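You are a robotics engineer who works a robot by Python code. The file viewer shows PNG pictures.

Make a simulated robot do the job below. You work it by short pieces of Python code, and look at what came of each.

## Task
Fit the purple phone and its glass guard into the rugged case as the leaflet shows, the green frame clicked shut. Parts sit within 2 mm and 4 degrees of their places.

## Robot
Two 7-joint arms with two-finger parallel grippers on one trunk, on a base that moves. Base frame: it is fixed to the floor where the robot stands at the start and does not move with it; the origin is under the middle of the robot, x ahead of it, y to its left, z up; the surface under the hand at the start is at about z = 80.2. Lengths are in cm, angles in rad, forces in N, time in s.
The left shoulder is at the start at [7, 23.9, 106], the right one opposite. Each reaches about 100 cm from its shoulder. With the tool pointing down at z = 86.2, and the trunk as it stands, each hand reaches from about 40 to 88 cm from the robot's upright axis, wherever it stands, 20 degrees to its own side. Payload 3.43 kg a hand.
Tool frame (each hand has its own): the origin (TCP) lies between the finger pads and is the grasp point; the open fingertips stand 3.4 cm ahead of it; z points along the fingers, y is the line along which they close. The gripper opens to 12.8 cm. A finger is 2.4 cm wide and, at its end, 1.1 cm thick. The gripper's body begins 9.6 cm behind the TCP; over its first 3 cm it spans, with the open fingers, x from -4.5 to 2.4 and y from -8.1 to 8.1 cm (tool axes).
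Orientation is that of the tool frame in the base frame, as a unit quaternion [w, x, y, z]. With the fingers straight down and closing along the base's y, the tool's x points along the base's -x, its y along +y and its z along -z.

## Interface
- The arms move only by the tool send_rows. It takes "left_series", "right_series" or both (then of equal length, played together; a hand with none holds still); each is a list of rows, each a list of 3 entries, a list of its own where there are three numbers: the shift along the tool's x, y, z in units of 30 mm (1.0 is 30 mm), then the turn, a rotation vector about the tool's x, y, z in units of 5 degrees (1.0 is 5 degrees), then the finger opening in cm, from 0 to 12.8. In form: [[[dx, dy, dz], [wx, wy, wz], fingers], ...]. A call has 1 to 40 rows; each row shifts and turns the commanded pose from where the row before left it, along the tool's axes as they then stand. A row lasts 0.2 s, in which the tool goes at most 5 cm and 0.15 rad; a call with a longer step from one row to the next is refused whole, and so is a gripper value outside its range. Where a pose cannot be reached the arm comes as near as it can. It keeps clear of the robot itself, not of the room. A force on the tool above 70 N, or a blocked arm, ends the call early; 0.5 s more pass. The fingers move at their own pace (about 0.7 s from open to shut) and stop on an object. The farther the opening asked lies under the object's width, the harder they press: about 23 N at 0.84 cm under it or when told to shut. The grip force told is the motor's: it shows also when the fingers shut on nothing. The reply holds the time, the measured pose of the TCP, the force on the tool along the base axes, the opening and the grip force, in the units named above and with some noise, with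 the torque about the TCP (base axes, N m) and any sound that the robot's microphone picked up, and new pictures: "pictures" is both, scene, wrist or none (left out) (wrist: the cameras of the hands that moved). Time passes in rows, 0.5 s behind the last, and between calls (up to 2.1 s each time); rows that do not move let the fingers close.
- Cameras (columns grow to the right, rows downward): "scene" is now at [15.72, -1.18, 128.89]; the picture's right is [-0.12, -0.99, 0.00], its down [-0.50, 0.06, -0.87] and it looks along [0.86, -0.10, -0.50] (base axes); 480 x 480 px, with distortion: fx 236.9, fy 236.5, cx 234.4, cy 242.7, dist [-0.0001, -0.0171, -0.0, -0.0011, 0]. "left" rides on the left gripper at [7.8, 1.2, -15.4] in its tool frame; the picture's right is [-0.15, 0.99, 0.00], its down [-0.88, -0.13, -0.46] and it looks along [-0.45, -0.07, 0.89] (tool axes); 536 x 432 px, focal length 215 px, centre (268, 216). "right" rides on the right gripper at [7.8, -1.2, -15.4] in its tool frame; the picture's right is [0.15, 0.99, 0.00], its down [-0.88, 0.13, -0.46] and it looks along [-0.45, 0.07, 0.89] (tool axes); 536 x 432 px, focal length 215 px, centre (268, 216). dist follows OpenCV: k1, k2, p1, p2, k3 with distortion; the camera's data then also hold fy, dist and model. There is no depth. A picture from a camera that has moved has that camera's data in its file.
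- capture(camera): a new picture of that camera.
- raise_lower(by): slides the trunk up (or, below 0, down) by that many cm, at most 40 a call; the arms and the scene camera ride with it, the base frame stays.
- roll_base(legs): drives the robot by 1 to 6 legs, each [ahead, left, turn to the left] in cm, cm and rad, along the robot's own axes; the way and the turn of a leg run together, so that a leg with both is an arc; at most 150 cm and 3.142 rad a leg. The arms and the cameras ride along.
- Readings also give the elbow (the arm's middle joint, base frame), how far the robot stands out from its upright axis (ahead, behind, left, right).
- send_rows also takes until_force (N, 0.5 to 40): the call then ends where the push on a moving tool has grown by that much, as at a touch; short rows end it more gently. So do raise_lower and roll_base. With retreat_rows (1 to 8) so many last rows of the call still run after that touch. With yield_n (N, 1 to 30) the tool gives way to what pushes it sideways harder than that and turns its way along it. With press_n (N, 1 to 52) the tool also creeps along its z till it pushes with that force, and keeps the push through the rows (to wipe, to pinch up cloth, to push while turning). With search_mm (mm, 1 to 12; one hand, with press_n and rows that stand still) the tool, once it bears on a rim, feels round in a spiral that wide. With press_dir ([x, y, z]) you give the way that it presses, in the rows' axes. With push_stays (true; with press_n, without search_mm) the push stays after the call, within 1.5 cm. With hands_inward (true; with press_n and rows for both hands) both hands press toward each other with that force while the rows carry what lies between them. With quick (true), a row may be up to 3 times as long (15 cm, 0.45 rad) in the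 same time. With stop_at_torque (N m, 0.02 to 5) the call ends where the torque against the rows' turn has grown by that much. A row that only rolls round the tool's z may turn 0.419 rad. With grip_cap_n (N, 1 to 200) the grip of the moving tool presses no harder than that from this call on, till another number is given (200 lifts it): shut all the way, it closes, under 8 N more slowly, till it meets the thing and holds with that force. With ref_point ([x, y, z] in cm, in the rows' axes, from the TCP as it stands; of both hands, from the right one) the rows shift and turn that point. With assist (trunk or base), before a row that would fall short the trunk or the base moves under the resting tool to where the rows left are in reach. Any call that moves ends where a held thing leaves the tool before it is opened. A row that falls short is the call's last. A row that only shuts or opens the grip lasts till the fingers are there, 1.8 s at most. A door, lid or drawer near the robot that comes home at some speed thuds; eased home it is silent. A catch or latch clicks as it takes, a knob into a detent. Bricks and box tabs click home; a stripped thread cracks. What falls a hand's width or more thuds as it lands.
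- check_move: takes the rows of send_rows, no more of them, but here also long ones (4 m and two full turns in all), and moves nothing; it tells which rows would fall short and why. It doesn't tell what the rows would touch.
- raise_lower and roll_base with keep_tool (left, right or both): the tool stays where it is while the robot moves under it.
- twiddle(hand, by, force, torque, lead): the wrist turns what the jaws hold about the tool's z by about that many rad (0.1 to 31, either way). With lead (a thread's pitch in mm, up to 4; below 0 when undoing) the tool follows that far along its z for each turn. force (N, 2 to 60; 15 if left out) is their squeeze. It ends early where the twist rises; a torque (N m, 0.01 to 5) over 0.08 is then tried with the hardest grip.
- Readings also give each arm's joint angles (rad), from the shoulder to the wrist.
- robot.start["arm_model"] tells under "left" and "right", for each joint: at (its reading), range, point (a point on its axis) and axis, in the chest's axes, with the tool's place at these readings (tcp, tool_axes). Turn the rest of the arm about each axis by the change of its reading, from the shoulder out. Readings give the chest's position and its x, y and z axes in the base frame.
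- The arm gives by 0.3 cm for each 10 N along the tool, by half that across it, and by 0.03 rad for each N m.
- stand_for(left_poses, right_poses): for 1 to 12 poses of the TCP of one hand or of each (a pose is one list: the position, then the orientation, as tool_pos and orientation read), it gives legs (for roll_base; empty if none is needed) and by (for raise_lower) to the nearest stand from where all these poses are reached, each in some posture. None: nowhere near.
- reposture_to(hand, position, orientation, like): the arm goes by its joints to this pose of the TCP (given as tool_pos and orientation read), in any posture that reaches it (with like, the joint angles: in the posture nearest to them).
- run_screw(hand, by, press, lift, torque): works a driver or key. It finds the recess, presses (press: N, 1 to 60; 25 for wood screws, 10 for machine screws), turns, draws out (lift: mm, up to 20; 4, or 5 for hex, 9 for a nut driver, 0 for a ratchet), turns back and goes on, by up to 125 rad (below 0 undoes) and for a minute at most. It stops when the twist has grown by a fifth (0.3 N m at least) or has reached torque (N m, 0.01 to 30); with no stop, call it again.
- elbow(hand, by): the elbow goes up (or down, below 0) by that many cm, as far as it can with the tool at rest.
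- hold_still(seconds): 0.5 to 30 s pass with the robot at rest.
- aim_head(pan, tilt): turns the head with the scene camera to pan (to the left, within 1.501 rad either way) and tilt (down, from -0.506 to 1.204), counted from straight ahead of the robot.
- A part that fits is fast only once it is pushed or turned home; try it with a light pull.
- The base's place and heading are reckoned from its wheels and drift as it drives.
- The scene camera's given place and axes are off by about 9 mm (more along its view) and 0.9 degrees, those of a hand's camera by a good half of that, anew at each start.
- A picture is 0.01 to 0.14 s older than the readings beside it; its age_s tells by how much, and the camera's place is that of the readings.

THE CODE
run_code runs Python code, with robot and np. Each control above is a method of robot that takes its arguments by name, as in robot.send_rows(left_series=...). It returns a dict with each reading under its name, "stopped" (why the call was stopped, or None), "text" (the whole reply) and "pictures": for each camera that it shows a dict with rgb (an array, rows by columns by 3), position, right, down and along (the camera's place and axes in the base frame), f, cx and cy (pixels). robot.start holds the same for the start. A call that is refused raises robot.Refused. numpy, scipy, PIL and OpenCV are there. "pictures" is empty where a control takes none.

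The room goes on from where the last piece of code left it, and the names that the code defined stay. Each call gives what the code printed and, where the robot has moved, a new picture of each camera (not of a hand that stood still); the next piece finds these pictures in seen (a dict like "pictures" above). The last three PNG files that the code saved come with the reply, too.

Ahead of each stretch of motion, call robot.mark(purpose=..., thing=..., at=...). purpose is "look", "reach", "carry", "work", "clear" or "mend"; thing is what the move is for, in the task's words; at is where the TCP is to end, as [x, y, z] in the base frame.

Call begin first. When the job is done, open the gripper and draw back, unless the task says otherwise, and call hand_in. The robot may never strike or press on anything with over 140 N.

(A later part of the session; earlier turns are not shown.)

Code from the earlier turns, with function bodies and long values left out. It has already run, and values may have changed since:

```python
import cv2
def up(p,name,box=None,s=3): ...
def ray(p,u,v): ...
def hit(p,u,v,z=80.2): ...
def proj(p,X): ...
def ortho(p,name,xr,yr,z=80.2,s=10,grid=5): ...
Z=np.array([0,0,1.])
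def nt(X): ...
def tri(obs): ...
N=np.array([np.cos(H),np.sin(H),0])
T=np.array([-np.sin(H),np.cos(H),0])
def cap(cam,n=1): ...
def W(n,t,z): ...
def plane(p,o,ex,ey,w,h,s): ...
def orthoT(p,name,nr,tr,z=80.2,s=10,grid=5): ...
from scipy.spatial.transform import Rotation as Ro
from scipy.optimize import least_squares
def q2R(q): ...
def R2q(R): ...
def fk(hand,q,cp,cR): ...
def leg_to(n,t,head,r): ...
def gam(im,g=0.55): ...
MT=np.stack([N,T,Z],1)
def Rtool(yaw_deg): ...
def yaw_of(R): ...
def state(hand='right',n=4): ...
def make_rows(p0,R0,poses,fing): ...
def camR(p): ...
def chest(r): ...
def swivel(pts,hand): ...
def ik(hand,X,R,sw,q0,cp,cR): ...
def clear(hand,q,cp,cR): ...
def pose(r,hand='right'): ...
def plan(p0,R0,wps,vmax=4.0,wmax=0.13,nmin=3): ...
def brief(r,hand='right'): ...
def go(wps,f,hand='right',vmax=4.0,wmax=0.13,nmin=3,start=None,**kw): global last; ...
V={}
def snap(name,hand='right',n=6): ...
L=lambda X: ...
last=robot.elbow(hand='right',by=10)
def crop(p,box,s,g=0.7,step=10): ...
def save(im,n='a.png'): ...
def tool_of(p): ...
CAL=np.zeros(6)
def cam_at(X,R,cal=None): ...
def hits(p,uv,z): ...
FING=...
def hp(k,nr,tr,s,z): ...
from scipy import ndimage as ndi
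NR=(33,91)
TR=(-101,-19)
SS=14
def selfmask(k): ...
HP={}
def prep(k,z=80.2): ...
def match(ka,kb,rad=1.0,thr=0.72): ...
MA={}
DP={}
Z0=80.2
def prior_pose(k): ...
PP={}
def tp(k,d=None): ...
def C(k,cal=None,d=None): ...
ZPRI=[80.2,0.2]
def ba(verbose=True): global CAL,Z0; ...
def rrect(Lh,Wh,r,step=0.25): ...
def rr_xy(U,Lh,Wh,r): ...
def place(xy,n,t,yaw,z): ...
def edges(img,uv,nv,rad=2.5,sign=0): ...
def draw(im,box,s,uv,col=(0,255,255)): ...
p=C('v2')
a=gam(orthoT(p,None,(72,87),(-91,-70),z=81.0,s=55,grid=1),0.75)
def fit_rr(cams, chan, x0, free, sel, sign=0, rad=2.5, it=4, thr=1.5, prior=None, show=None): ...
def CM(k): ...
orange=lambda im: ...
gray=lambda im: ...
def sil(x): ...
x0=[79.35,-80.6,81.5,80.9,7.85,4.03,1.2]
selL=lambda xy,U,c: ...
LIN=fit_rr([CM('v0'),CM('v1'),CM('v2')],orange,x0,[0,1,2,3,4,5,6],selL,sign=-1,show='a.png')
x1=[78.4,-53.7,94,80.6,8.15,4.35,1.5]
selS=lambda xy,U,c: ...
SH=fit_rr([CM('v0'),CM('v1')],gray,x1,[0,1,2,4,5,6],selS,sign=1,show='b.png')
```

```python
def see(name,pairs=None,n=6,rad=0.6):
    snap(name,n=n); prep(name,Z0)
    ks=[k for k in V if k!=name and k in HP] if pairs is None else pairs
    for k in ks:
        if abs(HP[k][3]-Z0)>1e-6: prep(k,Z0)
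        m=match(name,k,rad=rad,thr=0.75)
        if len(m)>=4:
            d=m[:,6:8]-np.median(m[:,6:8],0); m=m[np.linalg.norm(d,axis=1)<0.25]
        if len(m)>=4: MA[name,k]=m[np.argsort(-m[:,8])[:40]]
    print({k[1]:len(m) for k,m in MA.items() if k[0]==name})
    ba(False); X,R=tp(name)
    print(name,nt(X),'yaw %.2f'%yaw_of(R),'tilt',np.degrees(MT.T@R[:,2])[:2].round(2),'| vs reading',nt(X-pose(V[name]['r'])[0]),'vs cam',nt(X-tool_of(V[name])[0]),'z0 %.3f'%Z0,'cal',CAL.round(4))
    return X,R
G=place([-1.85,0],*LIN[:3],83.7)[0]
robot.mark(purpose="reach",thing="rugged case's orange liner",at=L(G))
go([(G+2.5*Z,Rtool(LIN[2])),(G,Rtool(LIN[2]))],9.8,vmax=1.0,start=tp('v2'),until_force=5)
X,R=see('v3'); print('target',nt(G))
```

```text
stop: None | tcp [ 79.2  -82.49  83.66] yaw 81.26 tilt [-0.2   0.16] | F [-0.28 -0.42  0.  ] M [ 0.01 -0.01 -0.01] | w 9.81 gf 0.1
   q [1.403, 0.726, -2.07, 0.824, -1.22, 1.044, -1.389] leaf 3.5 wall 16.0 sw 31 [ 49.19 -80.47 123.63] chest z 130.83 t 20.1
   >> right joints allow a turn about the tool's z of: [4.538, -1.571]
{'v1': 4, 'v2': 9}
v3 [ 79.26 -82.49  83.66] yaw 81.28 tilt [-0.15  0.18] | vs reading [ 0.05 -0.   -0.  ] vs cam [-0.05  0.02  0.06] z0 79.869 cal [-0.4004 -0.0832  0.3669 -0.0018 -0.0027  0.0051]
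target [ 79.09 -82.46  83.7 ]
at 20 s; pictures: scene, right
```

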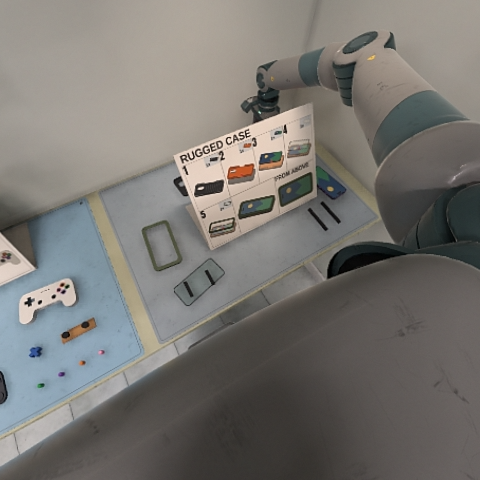

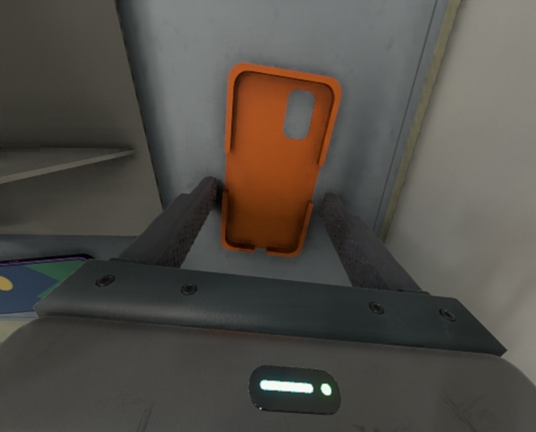

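```python
LIN=fit_rr([CM('v0'),CM('v1'),CM('v2'),CM('v3')],orange,LIN,[0,1,2,3,4,5,6],selL,sign=-1)
def grip(w,hand='right',n=1,**kw):
    global last
    last=robot.send_rows(**{hand+'_series':[[[0,0,0],[0,0,0],w]]*n},**kw); brief(last,hand)
robot.mark(purpose="reach",thing="rugged case's orange liner",at=L(G))
grip(0,grip_cap_n=14)
X,R=see('v4')
selL2=lambda xy,U,c: selL(xy,U,c)
L4=fit_rr([CM('v4')],orange,LIN+np.array([0.17,0,0,0,0,0,0]),[0,1,2,3],selL,sign=-1,show='a.png')
```

```text
fit n,t,yaw,z,Lh,Wh,r [ 79.382 -80.642  81.45   80.884   7.911   4.089   1.199] pts [47, 101, 132, 132] mad 0.07 px
stop: None | tcp [ 79.09 -82.37  83.7 ] yaw 81.26 tilt [0. 0.] | F [-0.17 -0.61  1.7 ] M [-0.03 -0.09  0.02] | w 8.04 gf 13.3
   q [1.405, 0.73, -2.07, 0.831, -1.225, 1.04, -1.384] leaf 3.5 wall 15.9 sw 31 [ 49.05 -80.58 123.74] chest z 130.83 t 21.2
   >> left_mean force: [0.19, 0.24, 0.2]
   >> right_mean force: [-0.29, -0.14, 0.74]
   >> right joints allow a turn about the tool's z of: [4.538, -1.571]
{'v1': 6, 'v2': 10, 'v3': 16}
v4 [ 79.17 -82.43  83.73] yaw 81.26 tilt [0.04 0.04] | vs reading [ 0.08 -0.06  0.03] vs cam [-0.01  0.09  0.03] z0 79.842 cal [-0.399  -0.0968  0.3667 -0.0019 -0.0021  0.0054]
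fit n,t,yaw,z,Lh,Wh,r [ 79.447 -80.665  81.541  80.874   7.911   4.089   1.199] pts [119] mad 0.06 px
at 21 s; pictures: scene, right, a.png
```

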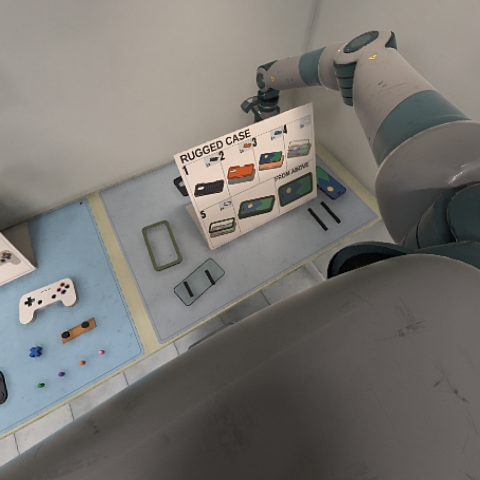

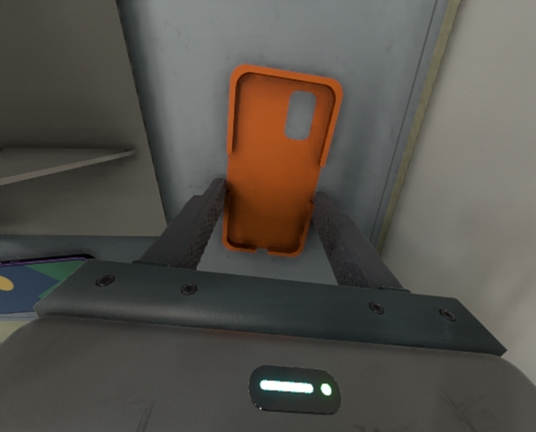

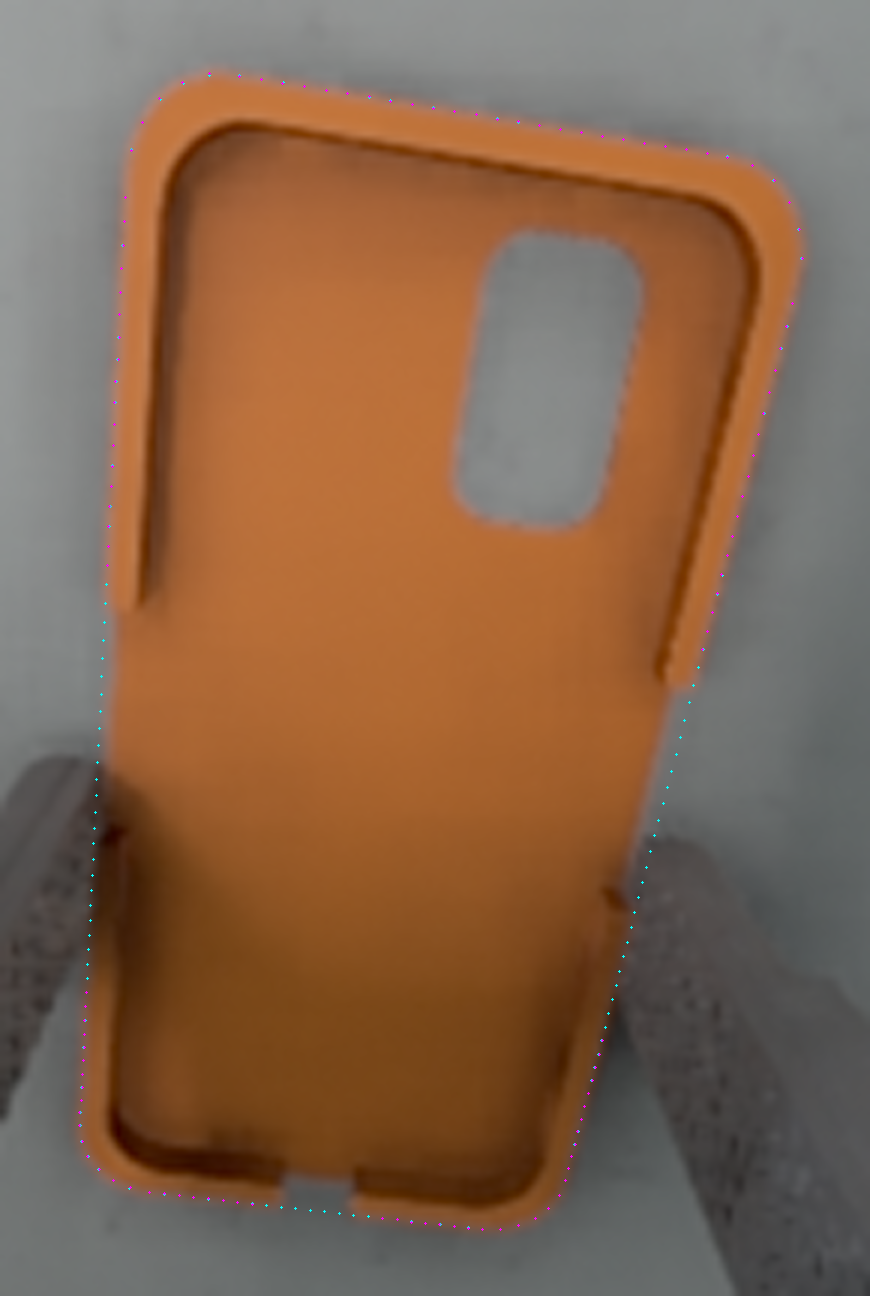

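```python
def objpose(x):
    a=np.radians(x[2]); ex=np.cos(a)*N+np.sin(a)*T
    return W(x[0],x[1],x[3]),np.stack([ex,np.cross(Z,ex),Z],1)
def inhand(k,x):
    X,R=tp(k); o,Rb=objpose(x); return R.T@(o-X),R.T@Rb
def tool_for(ih,n,t,yaw,z,dx=0,dy=0):
    o,Rb=objpose([n,t,yaw,z]); o=o+dx*Rb[:,0]+dy*Rb[:,1]; R=Rb@ih[1].T; return o-R@ih[0],R
IH=inhand('v4',L4); print(IH)
tg=tool_for(IH,*SH[:3],L4[3]+2.3,dx=-3.2)
X,R=tp('v4')
robot.mark(purpose="carry",thing="rugged case's orange liner",at=L(tool_for(IH,*SH[:3],L4[3]+0.25)[0]))
go([(X+2.5*Z+0.4*T,R),(X+4*Z+8*T,Rtool(85)),tg],0,vmax=2.8,start=(X,R))
X,R=see('v5'); print('target',nt(tg[0]),yaw_of(tg[1]))
save(crop(V['v5'],(190,0,380,270),4.5,0.6,0))
```

```text
(array([1.78314229, 0.00324352, 2.86093978]), array([[ 0.99998778, -0.00487031,  0.00084422],
       [-0.00487079, -0.99998797,  0.00057426],
       [ 0.00084141, -0.00057836, -0.99999948]]))
stop: None | tcp [ 79.01 -58.97  85.88] yaw 93.48 tilt [-0.26 -0.01] | F [ 0.22 -0.03 -0.2 ] M [0.01 0.03 0.03] | w 8.03 gf 13.1
   q [1.539, 0.536, -2.166, 1.239, -1.377, 0.988, -0.981] leaf 6.5 wall 23.0 sw 30 [ 54.13 -73.53 127.71] chest z 130.72 t 24.8
   >> right joints allow a turn about the tool's z of: [4.014, -1.92]
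{'v0': 4}
v5 [ 79.07 -58.97  85.78] yaw 93.42 tilt [-0.26 -0.03] | vs reading [ 0.06 -0.   -0.1 ] vs cam [-0.15  0.17  0.01] z0 79.886 cal [-0.3879 -0.0862  0.3701 -0.0024 -0.0027  0.0056]
target [ 78.87 -59.02  86.03] 93.44633169839604
at 25 s; pictures: scene, right, a.png
```

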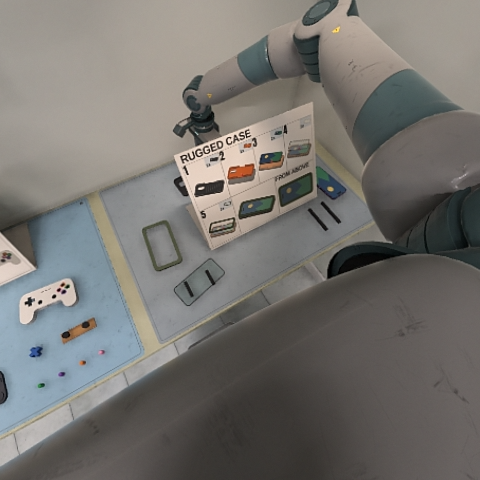

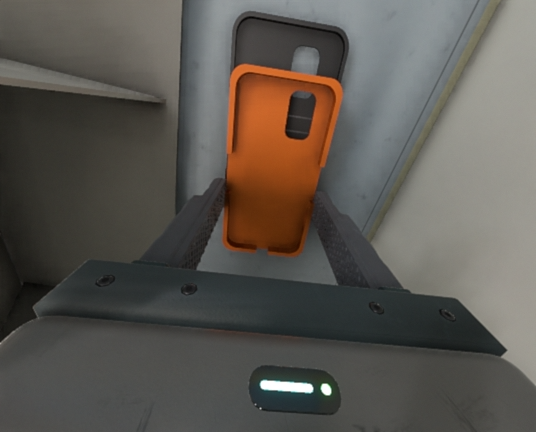

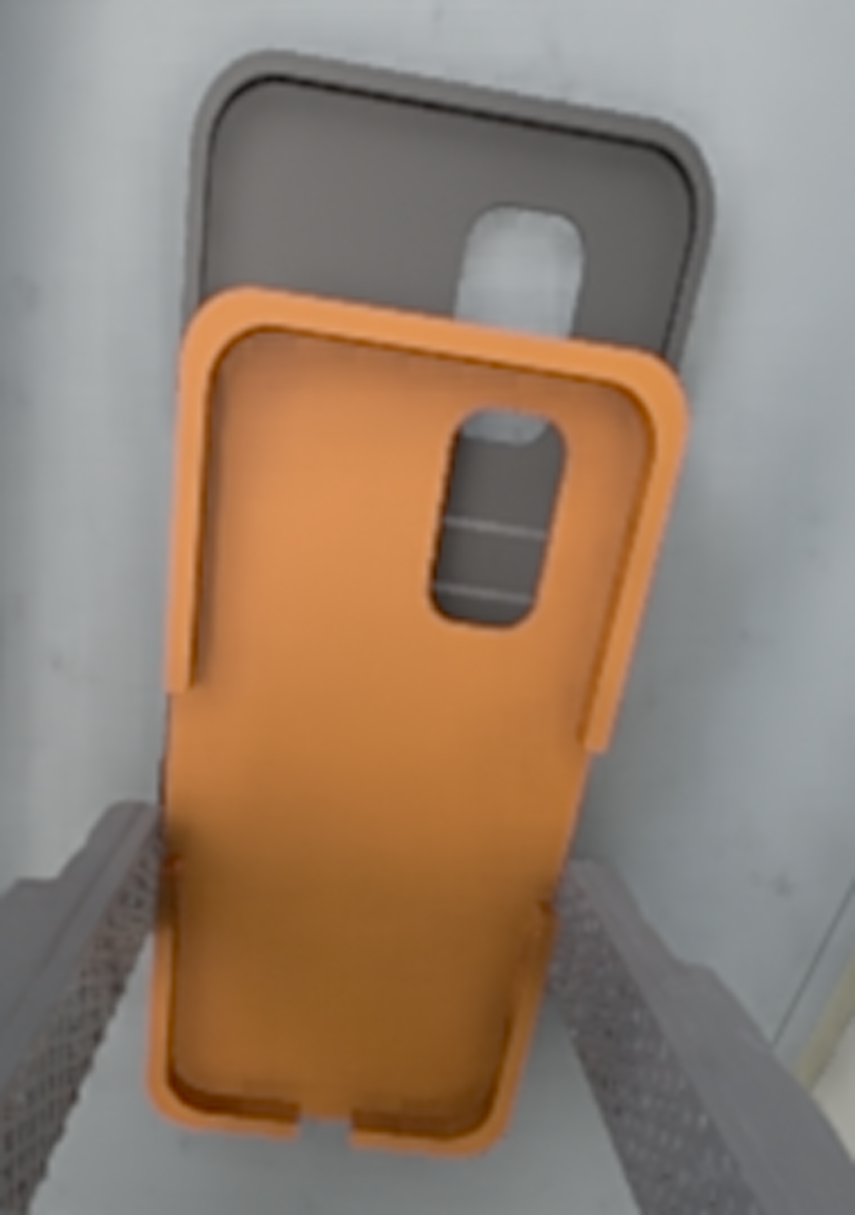

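```python
def showhp(ks,nr,tr):
    return np.vstack([np.where(HP[k][1],np.clip(128+HP[k][0]*3000,0,255),60).astype(np.uint8)[int((NR[1]-nr[1])*SS):int((NR[1]-nr[0])*SS),int((TR[1]-tr[1])*SS):int((TR[1]-tr[0])*SS)] for k in ks])
save(showhp(['v0','v1','v5'],(68,91),(-90,-35)),'a.png')
c=CM('v5'); c['mask']=c['mask']*(1-cv2.dilate((orange(c['f32'])>30).astype(np.uint8),np.ones((7,7),np.uint8)))
SH=fit_rr([CM('v0'),CM('v1')],gray,SH,[0,1,2,4,5,6],selS,sign=1)
selS5=lambda xy,U,c: xy[:,0]>3.9
S5=fit_rr([c],gray,SH,[0,1,2,5,6],selS5,sign=1,rad=3.5,show='b.png')
L5=fit_rr([CM('v5')],orange,np.r_[nt(X+R@IH[0])[:2],93.7,(X+R@IH[0])[2],L4[4:]],[0,1,2,3],lambda xy,U,c:(np.abs(xy[:,0])>2.1)&~((xy[:,0]<0)&(np.abs(xy[:,1])<1)),sign=-1)
print(inhand('v5',L5))
save(gam(orthoT(C('v5'),None,(73,84),(-55,-44),z=80.6,s=90,grid=1),0.6),'c.png')
```

```text
fit n,t,yaw,z,Lh,Wh,r [ 78.595 -54.072  93.638  80.6     8.165   4.4     1.503] pts [86, 64] mad 0.12 px
fit n,t,yaw,z,Lh,Wh,r [ 78.651 -54.004  93.503  80.6     8.165   4.408   1.428] pts [48] mad 0.07 px
fit n,t,yaw,z,Lh,Wh,r [ 78.949 -57.177  93.673  82.926   7.911   4.089   1.199] pts [119] mad 0.10 px
(array([ 1.79575902, -0.00070657,  2.85452259]), array([[ 0.99999037, -0.00437558, -0.00032891],
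       [-0.00437704, -0.99997993, -0.00457959],
       [-0.00030887,  0.00458099, -0.99998946]]))
at 25 s; pictures: a.png, b.png, c.png
```

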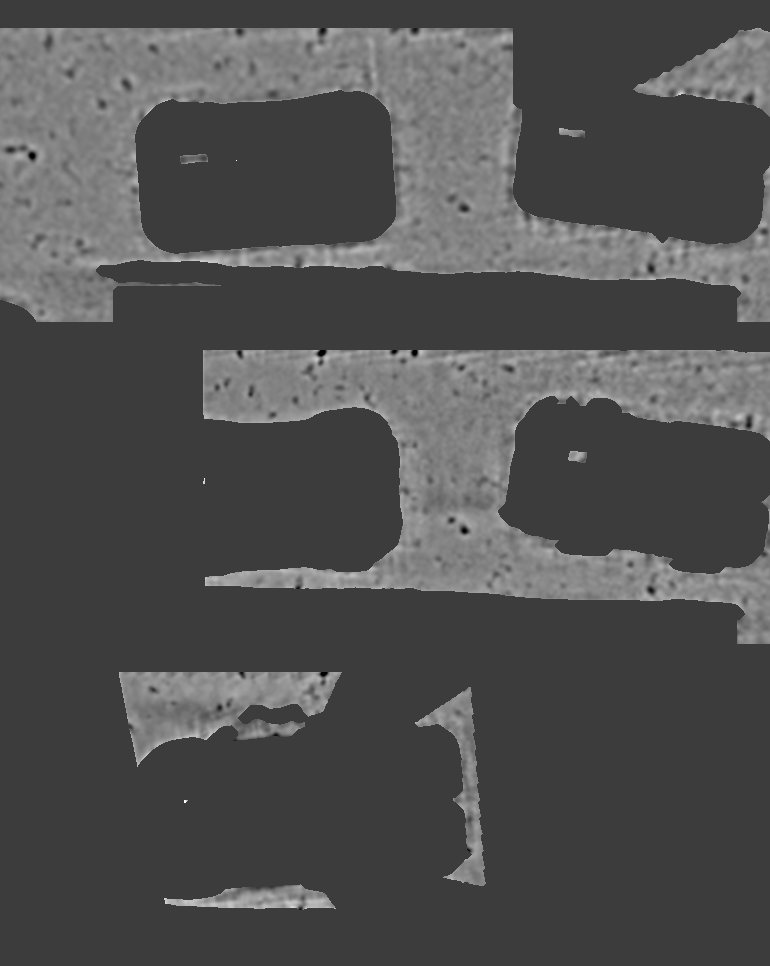

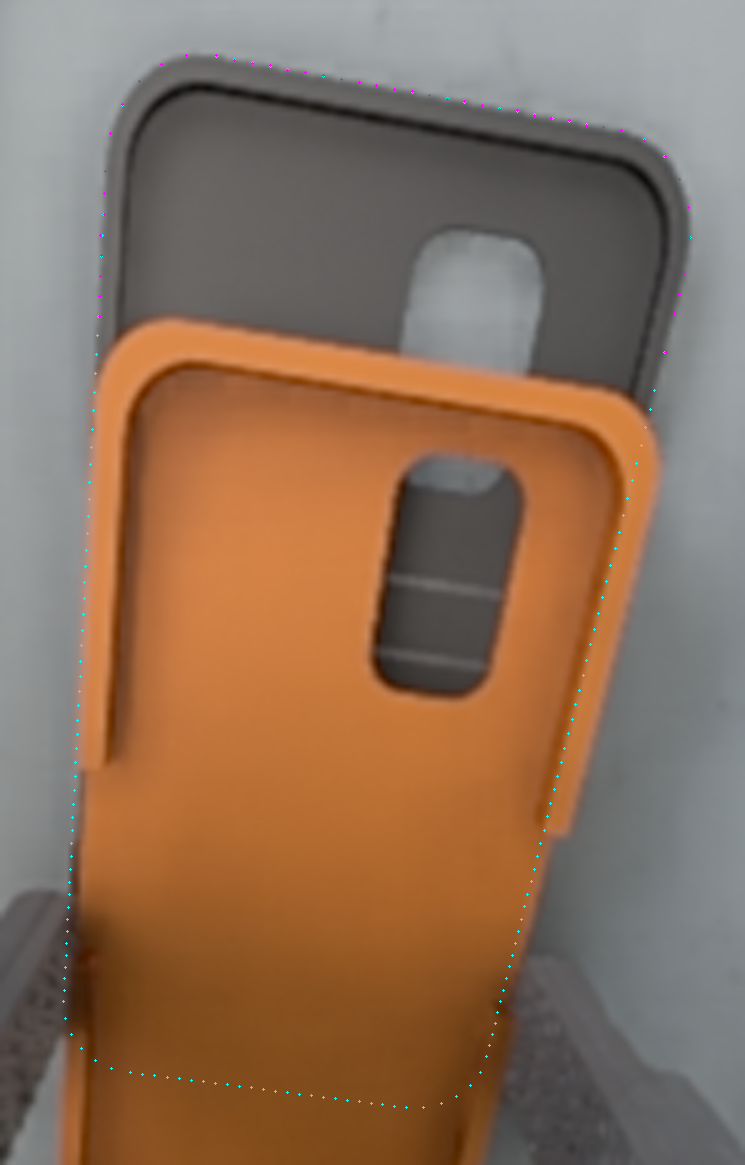

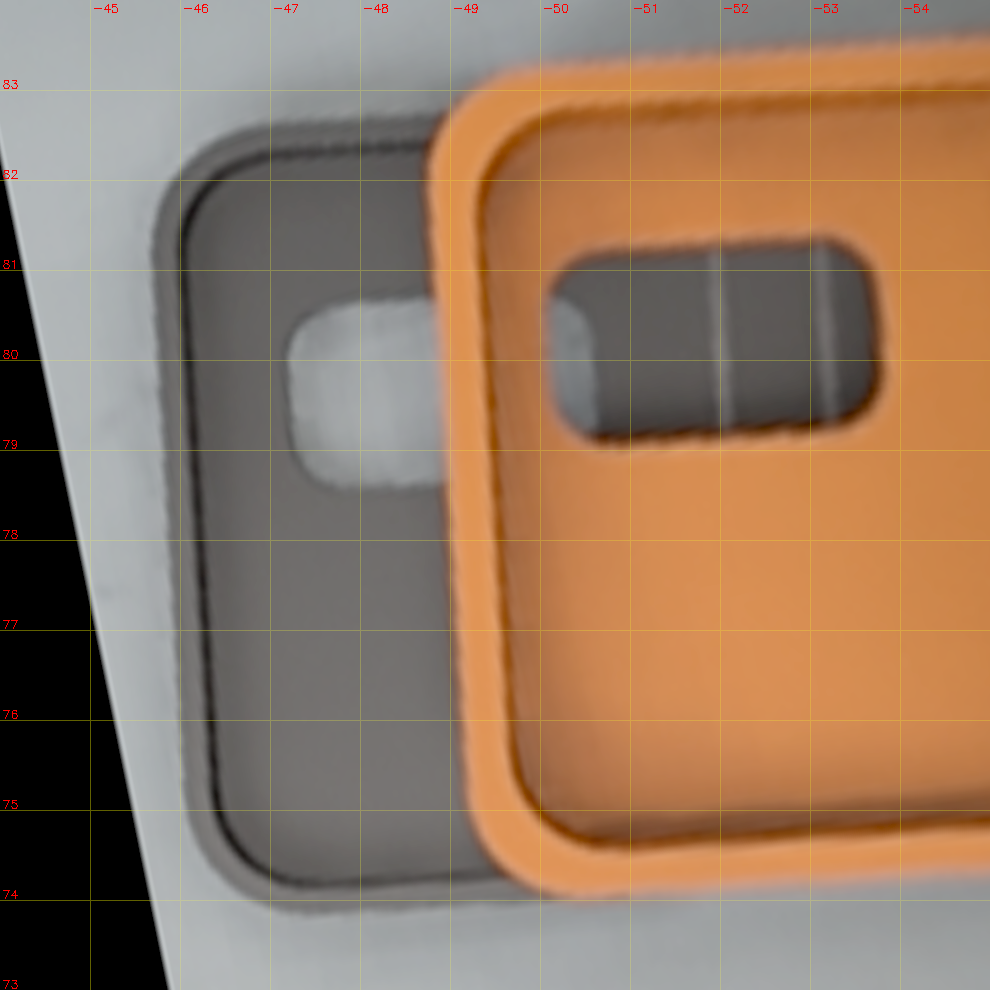

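```python
IH=inhand('v5',L5); IH=(IH[0],inhand('v4',L4)[1])
SH=np.array([78.64,-54.06,93.6,80.6,8.22,4.405,1.45])
tg=tool_for(IH,*SH[:3],82.0)
go([tg],0,vmax=1.2,start=tp('v5'))
X,R=see('v6'); print('target',nt(tg[0]),yaw_of(tg[1]))
def notorange(k,d=3):
    c=CM(k); c['mask']=c['mask']*(1-cv2.dilate((orange(c['f32'])>40).astype(np.uint8),np.ones((d,d),np.uint8))); return c
selLh=lambda xy,U,c:(np.abs(xy[:,0])>2.1)&~((xy[:,0]<0)&(np.abs(xy[:,1])<1))
L6=fit_rr([CM('v6')],orange,np.r_[nt(X+R@IH[0])[:2],93.7,(X+R@IH[0])[2],L4[4:]],[0,1,2,3],selLh,sign=-1)
box=(205,45,360,270); im=crop(V['v6'],box,6,0.6,0); U=rrect(*SH[4:]); draw(im,box,6,proj(C('v6'),place(rr_xy(U,*SH[4:]),*SH[:4]))); save(im)
```

```text
stop: None | tcp [ 78.58 -55.79  84.99] yaw 93.22 tilt [ 0.31 -0.09] | F [-0.03 -0.58 -0.8 ] M [-0.02 -0.02  0.04] | w 8.03 gf 13.1
   q [1.531, 0.497, -2.168, 1.265, -1.408, 0.965, -0.902] leaf 5.9 wall 24.5 sw 30 [ 54.84 -72.02 127.37] chest z 130.72 t 26.2
   >> right joints allow a turn about the tool's z of: [4.014, -2.094]
{'v0': 5}
v6 [ 78.63 -55.85  85.  ] yaw 93.27 tilt [0.33 0.01] | vs reading [ 0.05 -0.05  0.01] vs cam [ 0.01 -0.02 -0.03] z0 79.881 cal [-0.3881 -0.0877  0.37   -0.0024 -0.0027  0.0055]
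target [ 78.74 -55.86  84.85] 93.31246878593822
fit n,t,yaw,z,Lh,Wh,r [ 78.546 -54.046  93.537  82.174   7.911   4.089   1.199] pts [119] mad 0.07 px
at 26 s; pictures: scene, right, a.png
```

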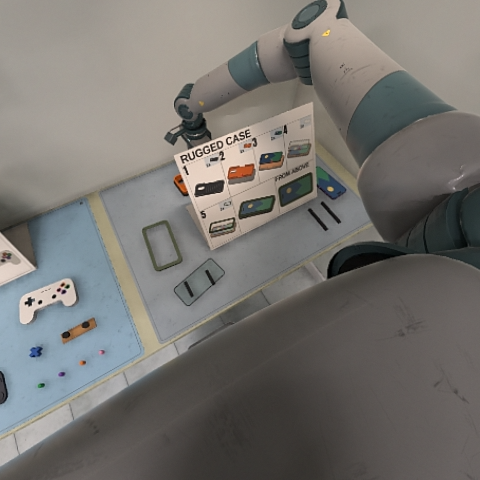

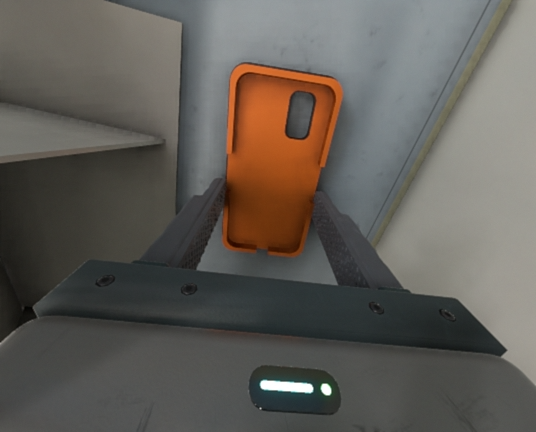

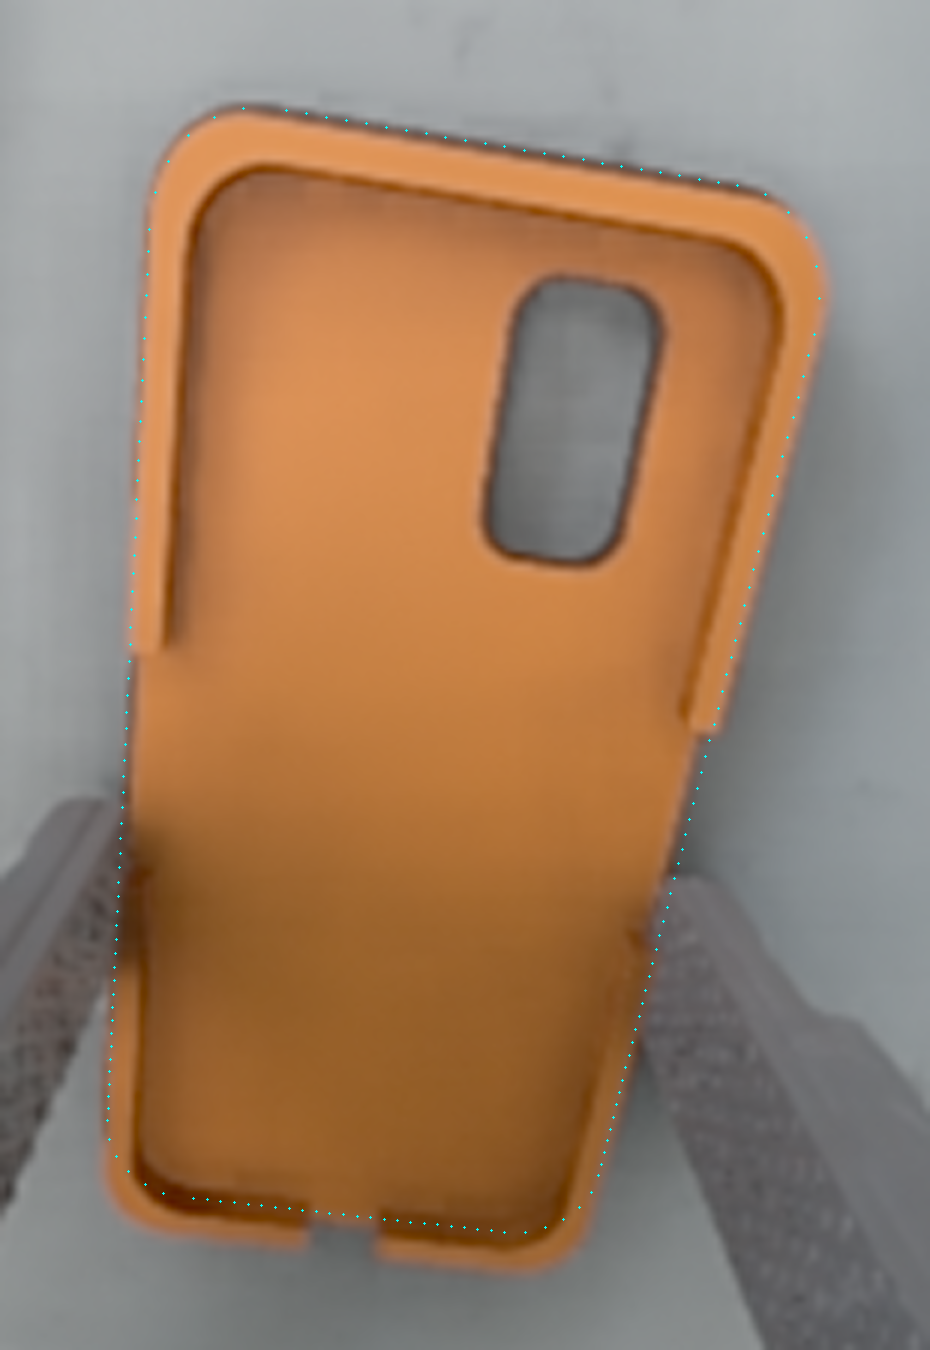

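```python
def nudge(dn,dt,dz,dyaw=0,n=3,f=0,about=None,tilt=(0,0),still=0,k=None,**kw):
    global last
    X,R=tp(k) if k else pose(last)
    rv=np.radians(dyaw)*Z+np.radians(tilt[0])*N+np.radians(tilt[1])*T
    c=X if about is None else about; poses=[]
    for i in range(1,n+1):
        Q=Ro.from_rotvec(rv*i/n).as_matrix(); poses.append((c+Q@(X-c)+W(dn,dt,dz)*i/n,Q@R))
    rows=make_rows(X,R,poses,[f]*n)+[[[0,0,0],[0,0,0],f]]*still
    last=robot.send_rows(right_series=rows,**kw); brief(last)
nudge(0.07,0,-0.42,n=2,until_force=4)
X,R=see('v7')
L7=fit_rr([CM('v7')],orange,np.r_[nt(X+R@IH[0])[:2],93.7,(X+R@IH[0])[2],L4[4:]],[0,1,2,3],selLh,sign=-1)
def objview(k,x,z,s=60,mx=9.2,my=5.4,g=0.6):
    c=C(k); o,Rb=objpose([x[0],x[1],x[2],z]); c['rgb']=c['f32']
    im=plane(c,o+mx*Rb[:,0]-my*Rb[:,1],-Rb[:,0],Rb[:,1],2*mx,2*my,s)
    return np.ascontiguousarray(gam(np.clip(im,0,255),g)) if g else im
def overlay(im,xy,s=60,mx=9.2,my=5.4,col=(0,255,255)):
    for a,b in xy: cv2.circle(im,(int(round((mx-a)*s)),int(round((b+my)*s))),1,col,-1)
    return im
save(overlay(objview('v7',SH,80.6,70),rr_xy(U,*SH[4:]),70))
```

```text
stop: None | tcp [ 78.65 -55.71  84.62] yaw 93.37 tilt [0.26 0.01] | F [-0.36 -0.36 -0.7 ] M [0.01 0.   0.01] | w 8.03 gf 13.4
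   q [1.522, 0.492, -2.166, 1.255, -1.408, 0.962, -0.906] leaf 5.6 wall 24.7 sw 30 [ 54.91 -71.81 127.02] chest z 130.72 t 27.1
   >> right joints allow a turn about the tool's z of: [4.014, -2.094]
{'v0': 7, 'v6': 17}
v7 [ 78.73 -55.76  84.61] yaw 93.32 tilt [0.25 0.05] | vs reading [ 0.07 -0.05 -0.01] vs cam [-0.17  0.03  0.08] z0 79.870 cal [-0.3845 -0.0866  0.371  -0.0026 -0.0027  0.0057]
fit n,t,yaw,z,Lh,Wh,r [ 78.629 -53.956  93.545  81.791   7.911   4.089   1.199] pts [119] mad 0.07 px
at 27 s; pictures: scene, right, a.png
```

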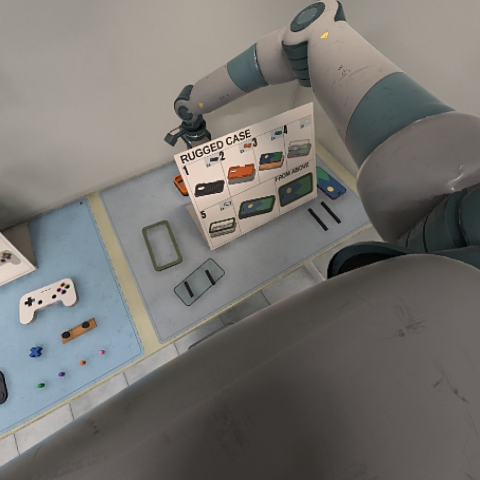

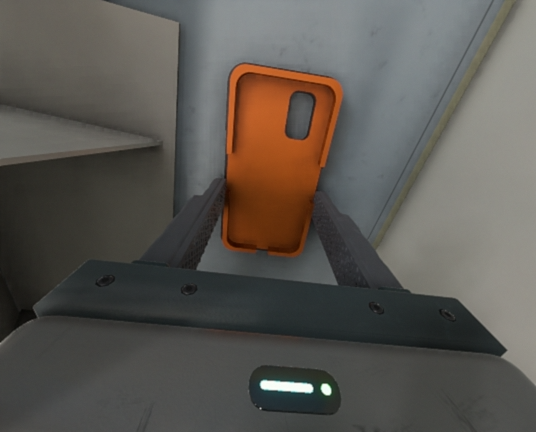

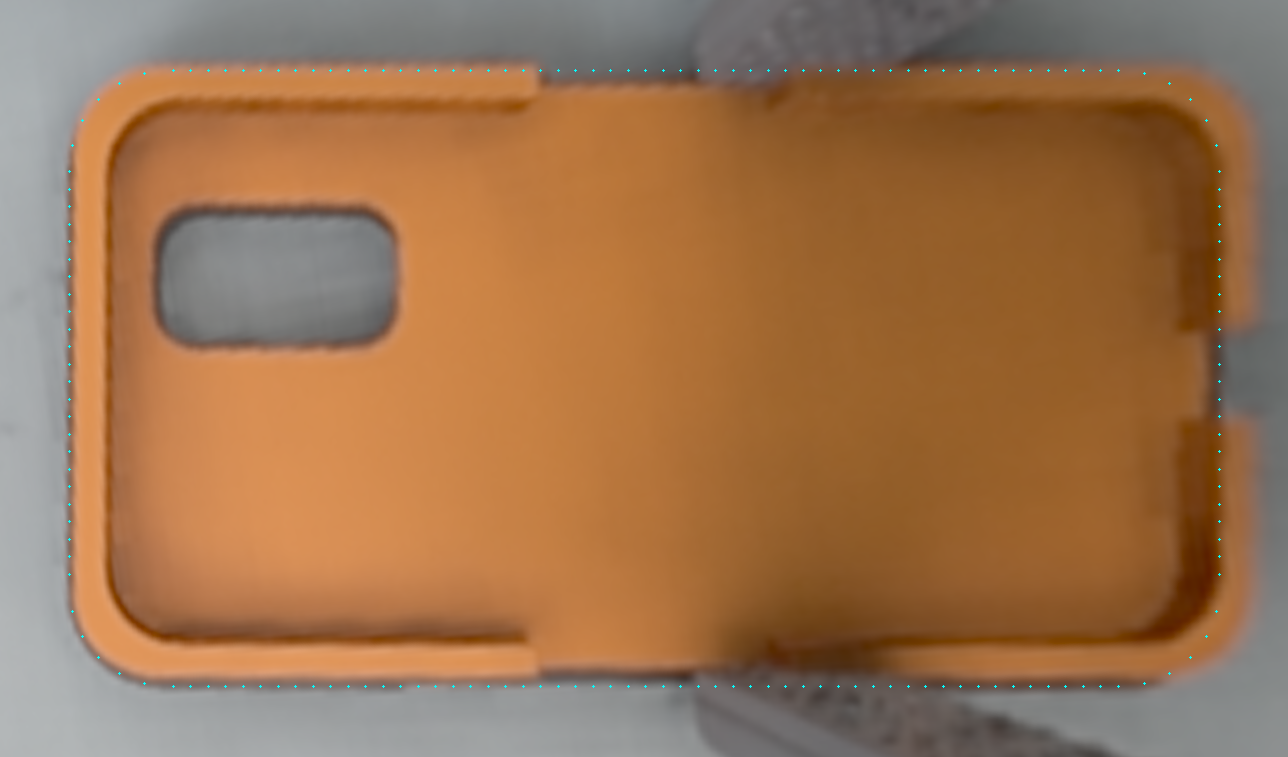

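```python
def steps(ds,f=0,k=None,**kw):
    global last
    X,R=tp(k) if k else pose(last); poses=[]; p=X.copy(); Q=R
    for d in ds:
        p=p+W(*d[:3])
        if len(d)>3: Q=Ro.from_rotvec(np.radians(d[3])*Z).as_matrix()@Q
        poses.append((p,Q))
    last=robot.send_rows(right_series=make_rows(X,R,poses,[f]*len(poses)),**kw); brief(last)
steps([(0,-0.09,-0.04),(0,0,-0.15),(0,0,-0.15),(0,0,-0.15),(0,0,-0.15),(0,0,-0.1),(0,0,-0.1)],k='v7',until_force=4)
X,R=see('v8')
L8=fit_rr([CM('v8')],orange,np.r_[nt(X+R@IH[0])[:2],93.7,(X+R@IH[0])[2],L4[4:]],[0,1,2,3],selLh,sign=-1); print(inhand('v8',L8)[0])
save(overlay(objview('v8',SH,80.6,70),rr_xy(U,*SH[4:]),70))
```

```text
stop: stopped in row 6 (right hand): the force on the tool changed by as much as was asked; the commanded pose now lies on the row's line, as far along as the tool got | tcp [ 78.7  -55.85  84.35] yaw 93.22 tilt [0.36 0.07] | F [ 0.06  0.08 -0.4 ] M [ 0.1   0.02 -0.02] | w 8.03 gf 13.5
   q [1.515, 0.494, -2.164, 1.251, -1.41, 0.958, -0.909] leaf 5.3 wall 24.6 sw 30 [ 54.87 -71.88 126.74] chest z 130.71 t 28.7
   >> right joints allow a turn about the tool's z of: [4.014, -2.094]
   >> stopped in row 6 (right hand): the force on the tool changed by as much as was asked; the commanded pose now lies on the row's line, as far along as the tool got
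{'v0': 4, 'v6': 11, 'v7': 12}
v8 [ 78.68 -55.89  84.23] yaw 93.31 tilt [0.3  0.06] | vs reading [-0.03 -0.04 -0.12] vs cam [-0.13  0.14  0.05] z0 79.880 cal [-0.3791 -0.0807  0.3725 -0.0028 -0.0031  0.0059]
fit n,t,yaw,z,Lh,Wh,r [ 78.593 -54.116  93.545  81.439   7.911   4.089   1.199] pts [119] mad 0.21 px
[1.77151191 0.00553895 2.7905764 ]
at 29 s; pictures: scene, right, a.png
```

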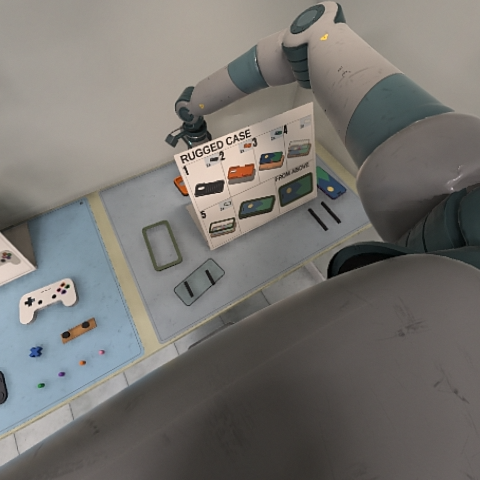

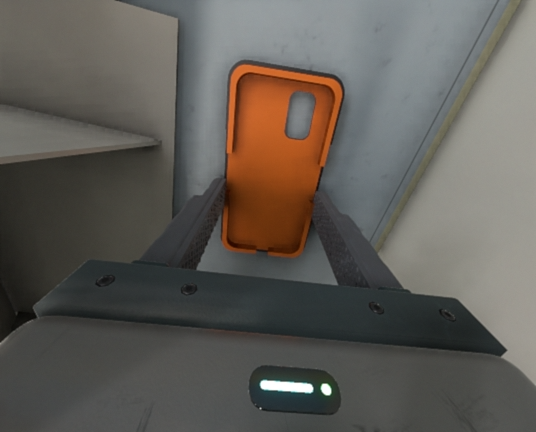

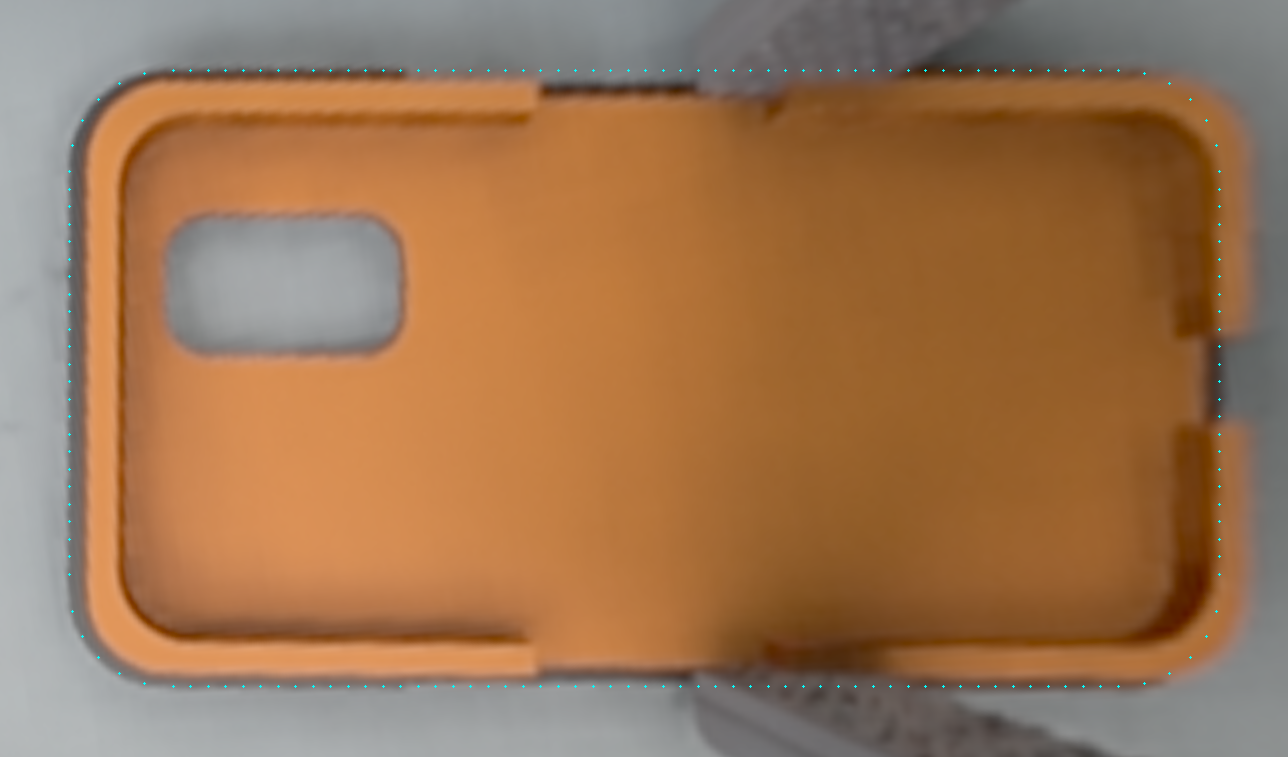

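```python
def place6(xy,x):
    return place(xy,x[0],x[1],x[2],x[3]+x[7]*xy[:,0]+x[8]*xy[:,1])
def fit6(cams,chan,x0,free,sel,sign=0,rad=2.5,it=4,thr=1.5,show=None,step=0.25,quiet=False):
    x=np.r_[x0,0,0][:9].astype(float); U0=rrect(*x[4:7],step)
    for i in range(it):
        obs=[]
        for c in cams:
            xy=rr_xy(U0,*x[4:7]); U=U0[sel(xy,U0,c)]; xy=rr_xy(U,*x[4:7])
            uv=proj(c,place6(xy,x)); tg=proj(c,place6(xy+0.02*np.stack([-U[:,3],U[:,2]],1),x))-uv; ou=proj(c,place6(xy+0.02*U[:,2:],x))-uv
            nv=np.stack([tg[:,1],-tg[:,0]],1); nv/=np.linalg.norm(nv,axis=1)[:,None]; nv*=np.sign((nv*ou).sum(1))[:,None]
            ins=(uv[:,0]>4)&(uv[:,0]<531)&(uv[:,1]>4)&(uv[:,1]<427)
            if 'mask' in c: ins&=c['mask'][np.clip(uv[:,1].round().astype(int),0,431),np.clip(uv[:,0].round().astype(int),0,535)]>0
            rr_=rad if i<2 else min(rad,1.5)
            e,g=(ridges(chan(c['f32']),uv,nv,rr_) if sign=='ridge' else edges(chan(c['f32']),uv,nv,rr_,sign)); ok=ins&(g>thr)
            obs.append((c,U[ok],e[ok],nv[ok]))
        def f(v):
            y=x.copy(); y[free]=v
            return np.concatenate([((proj(c,place6(rr_xy(U,*y[4:7]),y))-e)*nv).sum(1) for c,U,e,nv in obs])
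        s=least_squares(f,x[free],loss='soft_l1',f_scale=0.25); x[free]=s.x
    if not quiet: print('fit n,t,yaw,z,Lh,Wh,r',x[:7].round(3),'z top/bottom end %.2f %.2f'%(x[3]+x[7]*x[4],x[3]-x[7]*x[4]),'z +y/-y side %.2f %.2f'%(x[3]+x[8]*x[5],x[3]-x[8]*x[5]),[len(o[1]) for o in obs],'mad %.2f'%np.median(np.abs(s.fun)))
    if show:
        c,U,e,nv=obs[-1]; uv=proj(c,place6(rr_xy(U0,*x[4:7]),x)); box=(max(0,int(uv[:,0].min())-12),max(0,int(uv[:,1].min())-12),min(536,int(uv[:,0].max())+12),min(432,int(uv[:,1].max())+12))
        sc=int(min(10,1300/max(box[2]-box[0],box[3]-box[1]))); im=crop(c,box,sc,0.65,0); draw(im,box,sc,uv); draw(im,box,sc,e,(255,0,255)); save(im,show)
    return x
def ridges(img,uv,nv,rad=2.5):
    s=np.arange(-rad-2,rad+2.01,0.25); pts=uv[:,None]+s[None,:,None]*nv[:,None]; tv=np.stack([-nv[:,1],nv[:,0]],1); pr=0
    for o in(-0.7,0,0.7):
        q=pts+o*tv[:,None]; pr=pr+ndi.map_coordinates(img,[q[...,1],q[...,0]],order=3,mode='nearest')/3
    g=ndi.gaussian_filter1d(pr,2.4,axis=1,order=2,mode='nearest',truncate=6)*16
    i=g[:,8:-8].argmax(1)+8; k=np.arange(len(uv)); a,b,c=g[k,i-1],g[k,i],g[k,i+1]; ok=(b>=a)&(b>=c)
    off=s[i]+0.25*np.clip(0.5*(a-c)/np.minimum(a-2*b+c,-1e-9),-1,1)
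    return uv+off[:,None]*nv,np.where(ok,b,0)
for k,x in(('v4',L4),('v6',L6),('v7',L7),('v8',L8)): y=fit6([CM(k)],orange,x,[0,1,2,3,7,8],selLh,sign=-1)
```

```text
fit n,t,yaw,z,Lh,Wh,r [ 79.459 -80.672  81.472  80.894   7.911   4.089   1.199] z top/bottom end 80.88 80.91 z +y/-y side 80.89 80.90 [119] mad 0.06
fit n,t,yaw,z,Lh,Wh,r [ 78.58  -54.066  93.562  82.143   7.911   4.089   1.199] z top/bottom end 82.14 82.15 z +y/-y side 82.11 82.18 [119] mad 0.05
fit n,t,yaw,z,Lh,Wh,r [ 78.639 -53.974  93.527  81.804   7.911   4.089   1.199] z top/bottom end 81.81 81.80 z +y/-y side 81.77 81.84 [119] mad 0.06
fit n,t,yaw,z,Lh,Wh,r [ 78.586 -54.089  93.48   81.384   7.911   4.089   1.199] z top/bottom end 81.26 81.50 z +y/-y side 81.35 81.42 [119] mad 0.08
at 29 s; pictures: none, as the robot has not moved
```

```python
robot.mark(purpose="work",thing="press the orange liner into the rugged case's shell",at=L(X+W(0,0.1,-0.3)))
steps([(0,0.09,0.0),(0,0,-0.08),(0,0,-0.1),(0,0,-0.1),(0,0,-0.1),(0,0,-0.1),(0,0,-0.1)],k='v8',until_force=6)
X,R=see('v9')
L9=fit6([CM('v9')],orange,y,[0,1,2,3,7,8],selLh,sign=-1)
save(overlay(objview('v9',SH,80.6,70),rr_xy(U,*SH[4:]),70))
```

```text
stop: stopped in row 7 (right hand): the force on the tool changed by as much as was asked; the commanded pose now lies on the row's line, as far along as the tool got | tcp [ 78.65 -55.93  83.98] yaw 93.37 tilt [0.36 0.07] | F [ 1.03 -0.45  0.8 ] M [0.03 0.01 0.06] | w 8.03 gf 13.3
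   q [1.511, 0.492, -2.164, 1.246, -1.412, 0.958, -0.911] leaf 5.1 wall 24.7 sw 30 [ 54.87 -71.81 126.59] chest z 130.71 t 30.9
   >> right joints allow a turn about the tool's z of: [4.014, -2.094]
   >> stopped in row 7 (right hand): the force on the tool changed by as much as was asked; the commanded pose now lies on the row's line, as far along as the tool got
{'v0': 4, 'v6': 13, 'v7': 12, 'v8': 22}
v9 [ 78.68 -55.91  84.03] yaw 93.38 tilt [ 0.27 -0.05] | vs reading [0.03 0.03 0.05] vs cam [-0.02  0.03  0.03] z0 79.880 cal [-0.377  -0.0768  0.3727 -0.0029 -0.0033  0.0059]
fit n,t,yaw,z,Lh,Wh,r [ 78.586 -54.121  93.535  81.238   7.911   4.089   1.199] z top/bottom end 81.26 81.22 z +y/-y side 81.20 81.27 [119] mad 0.08
at 31 s; pictures: scene, a.png
```

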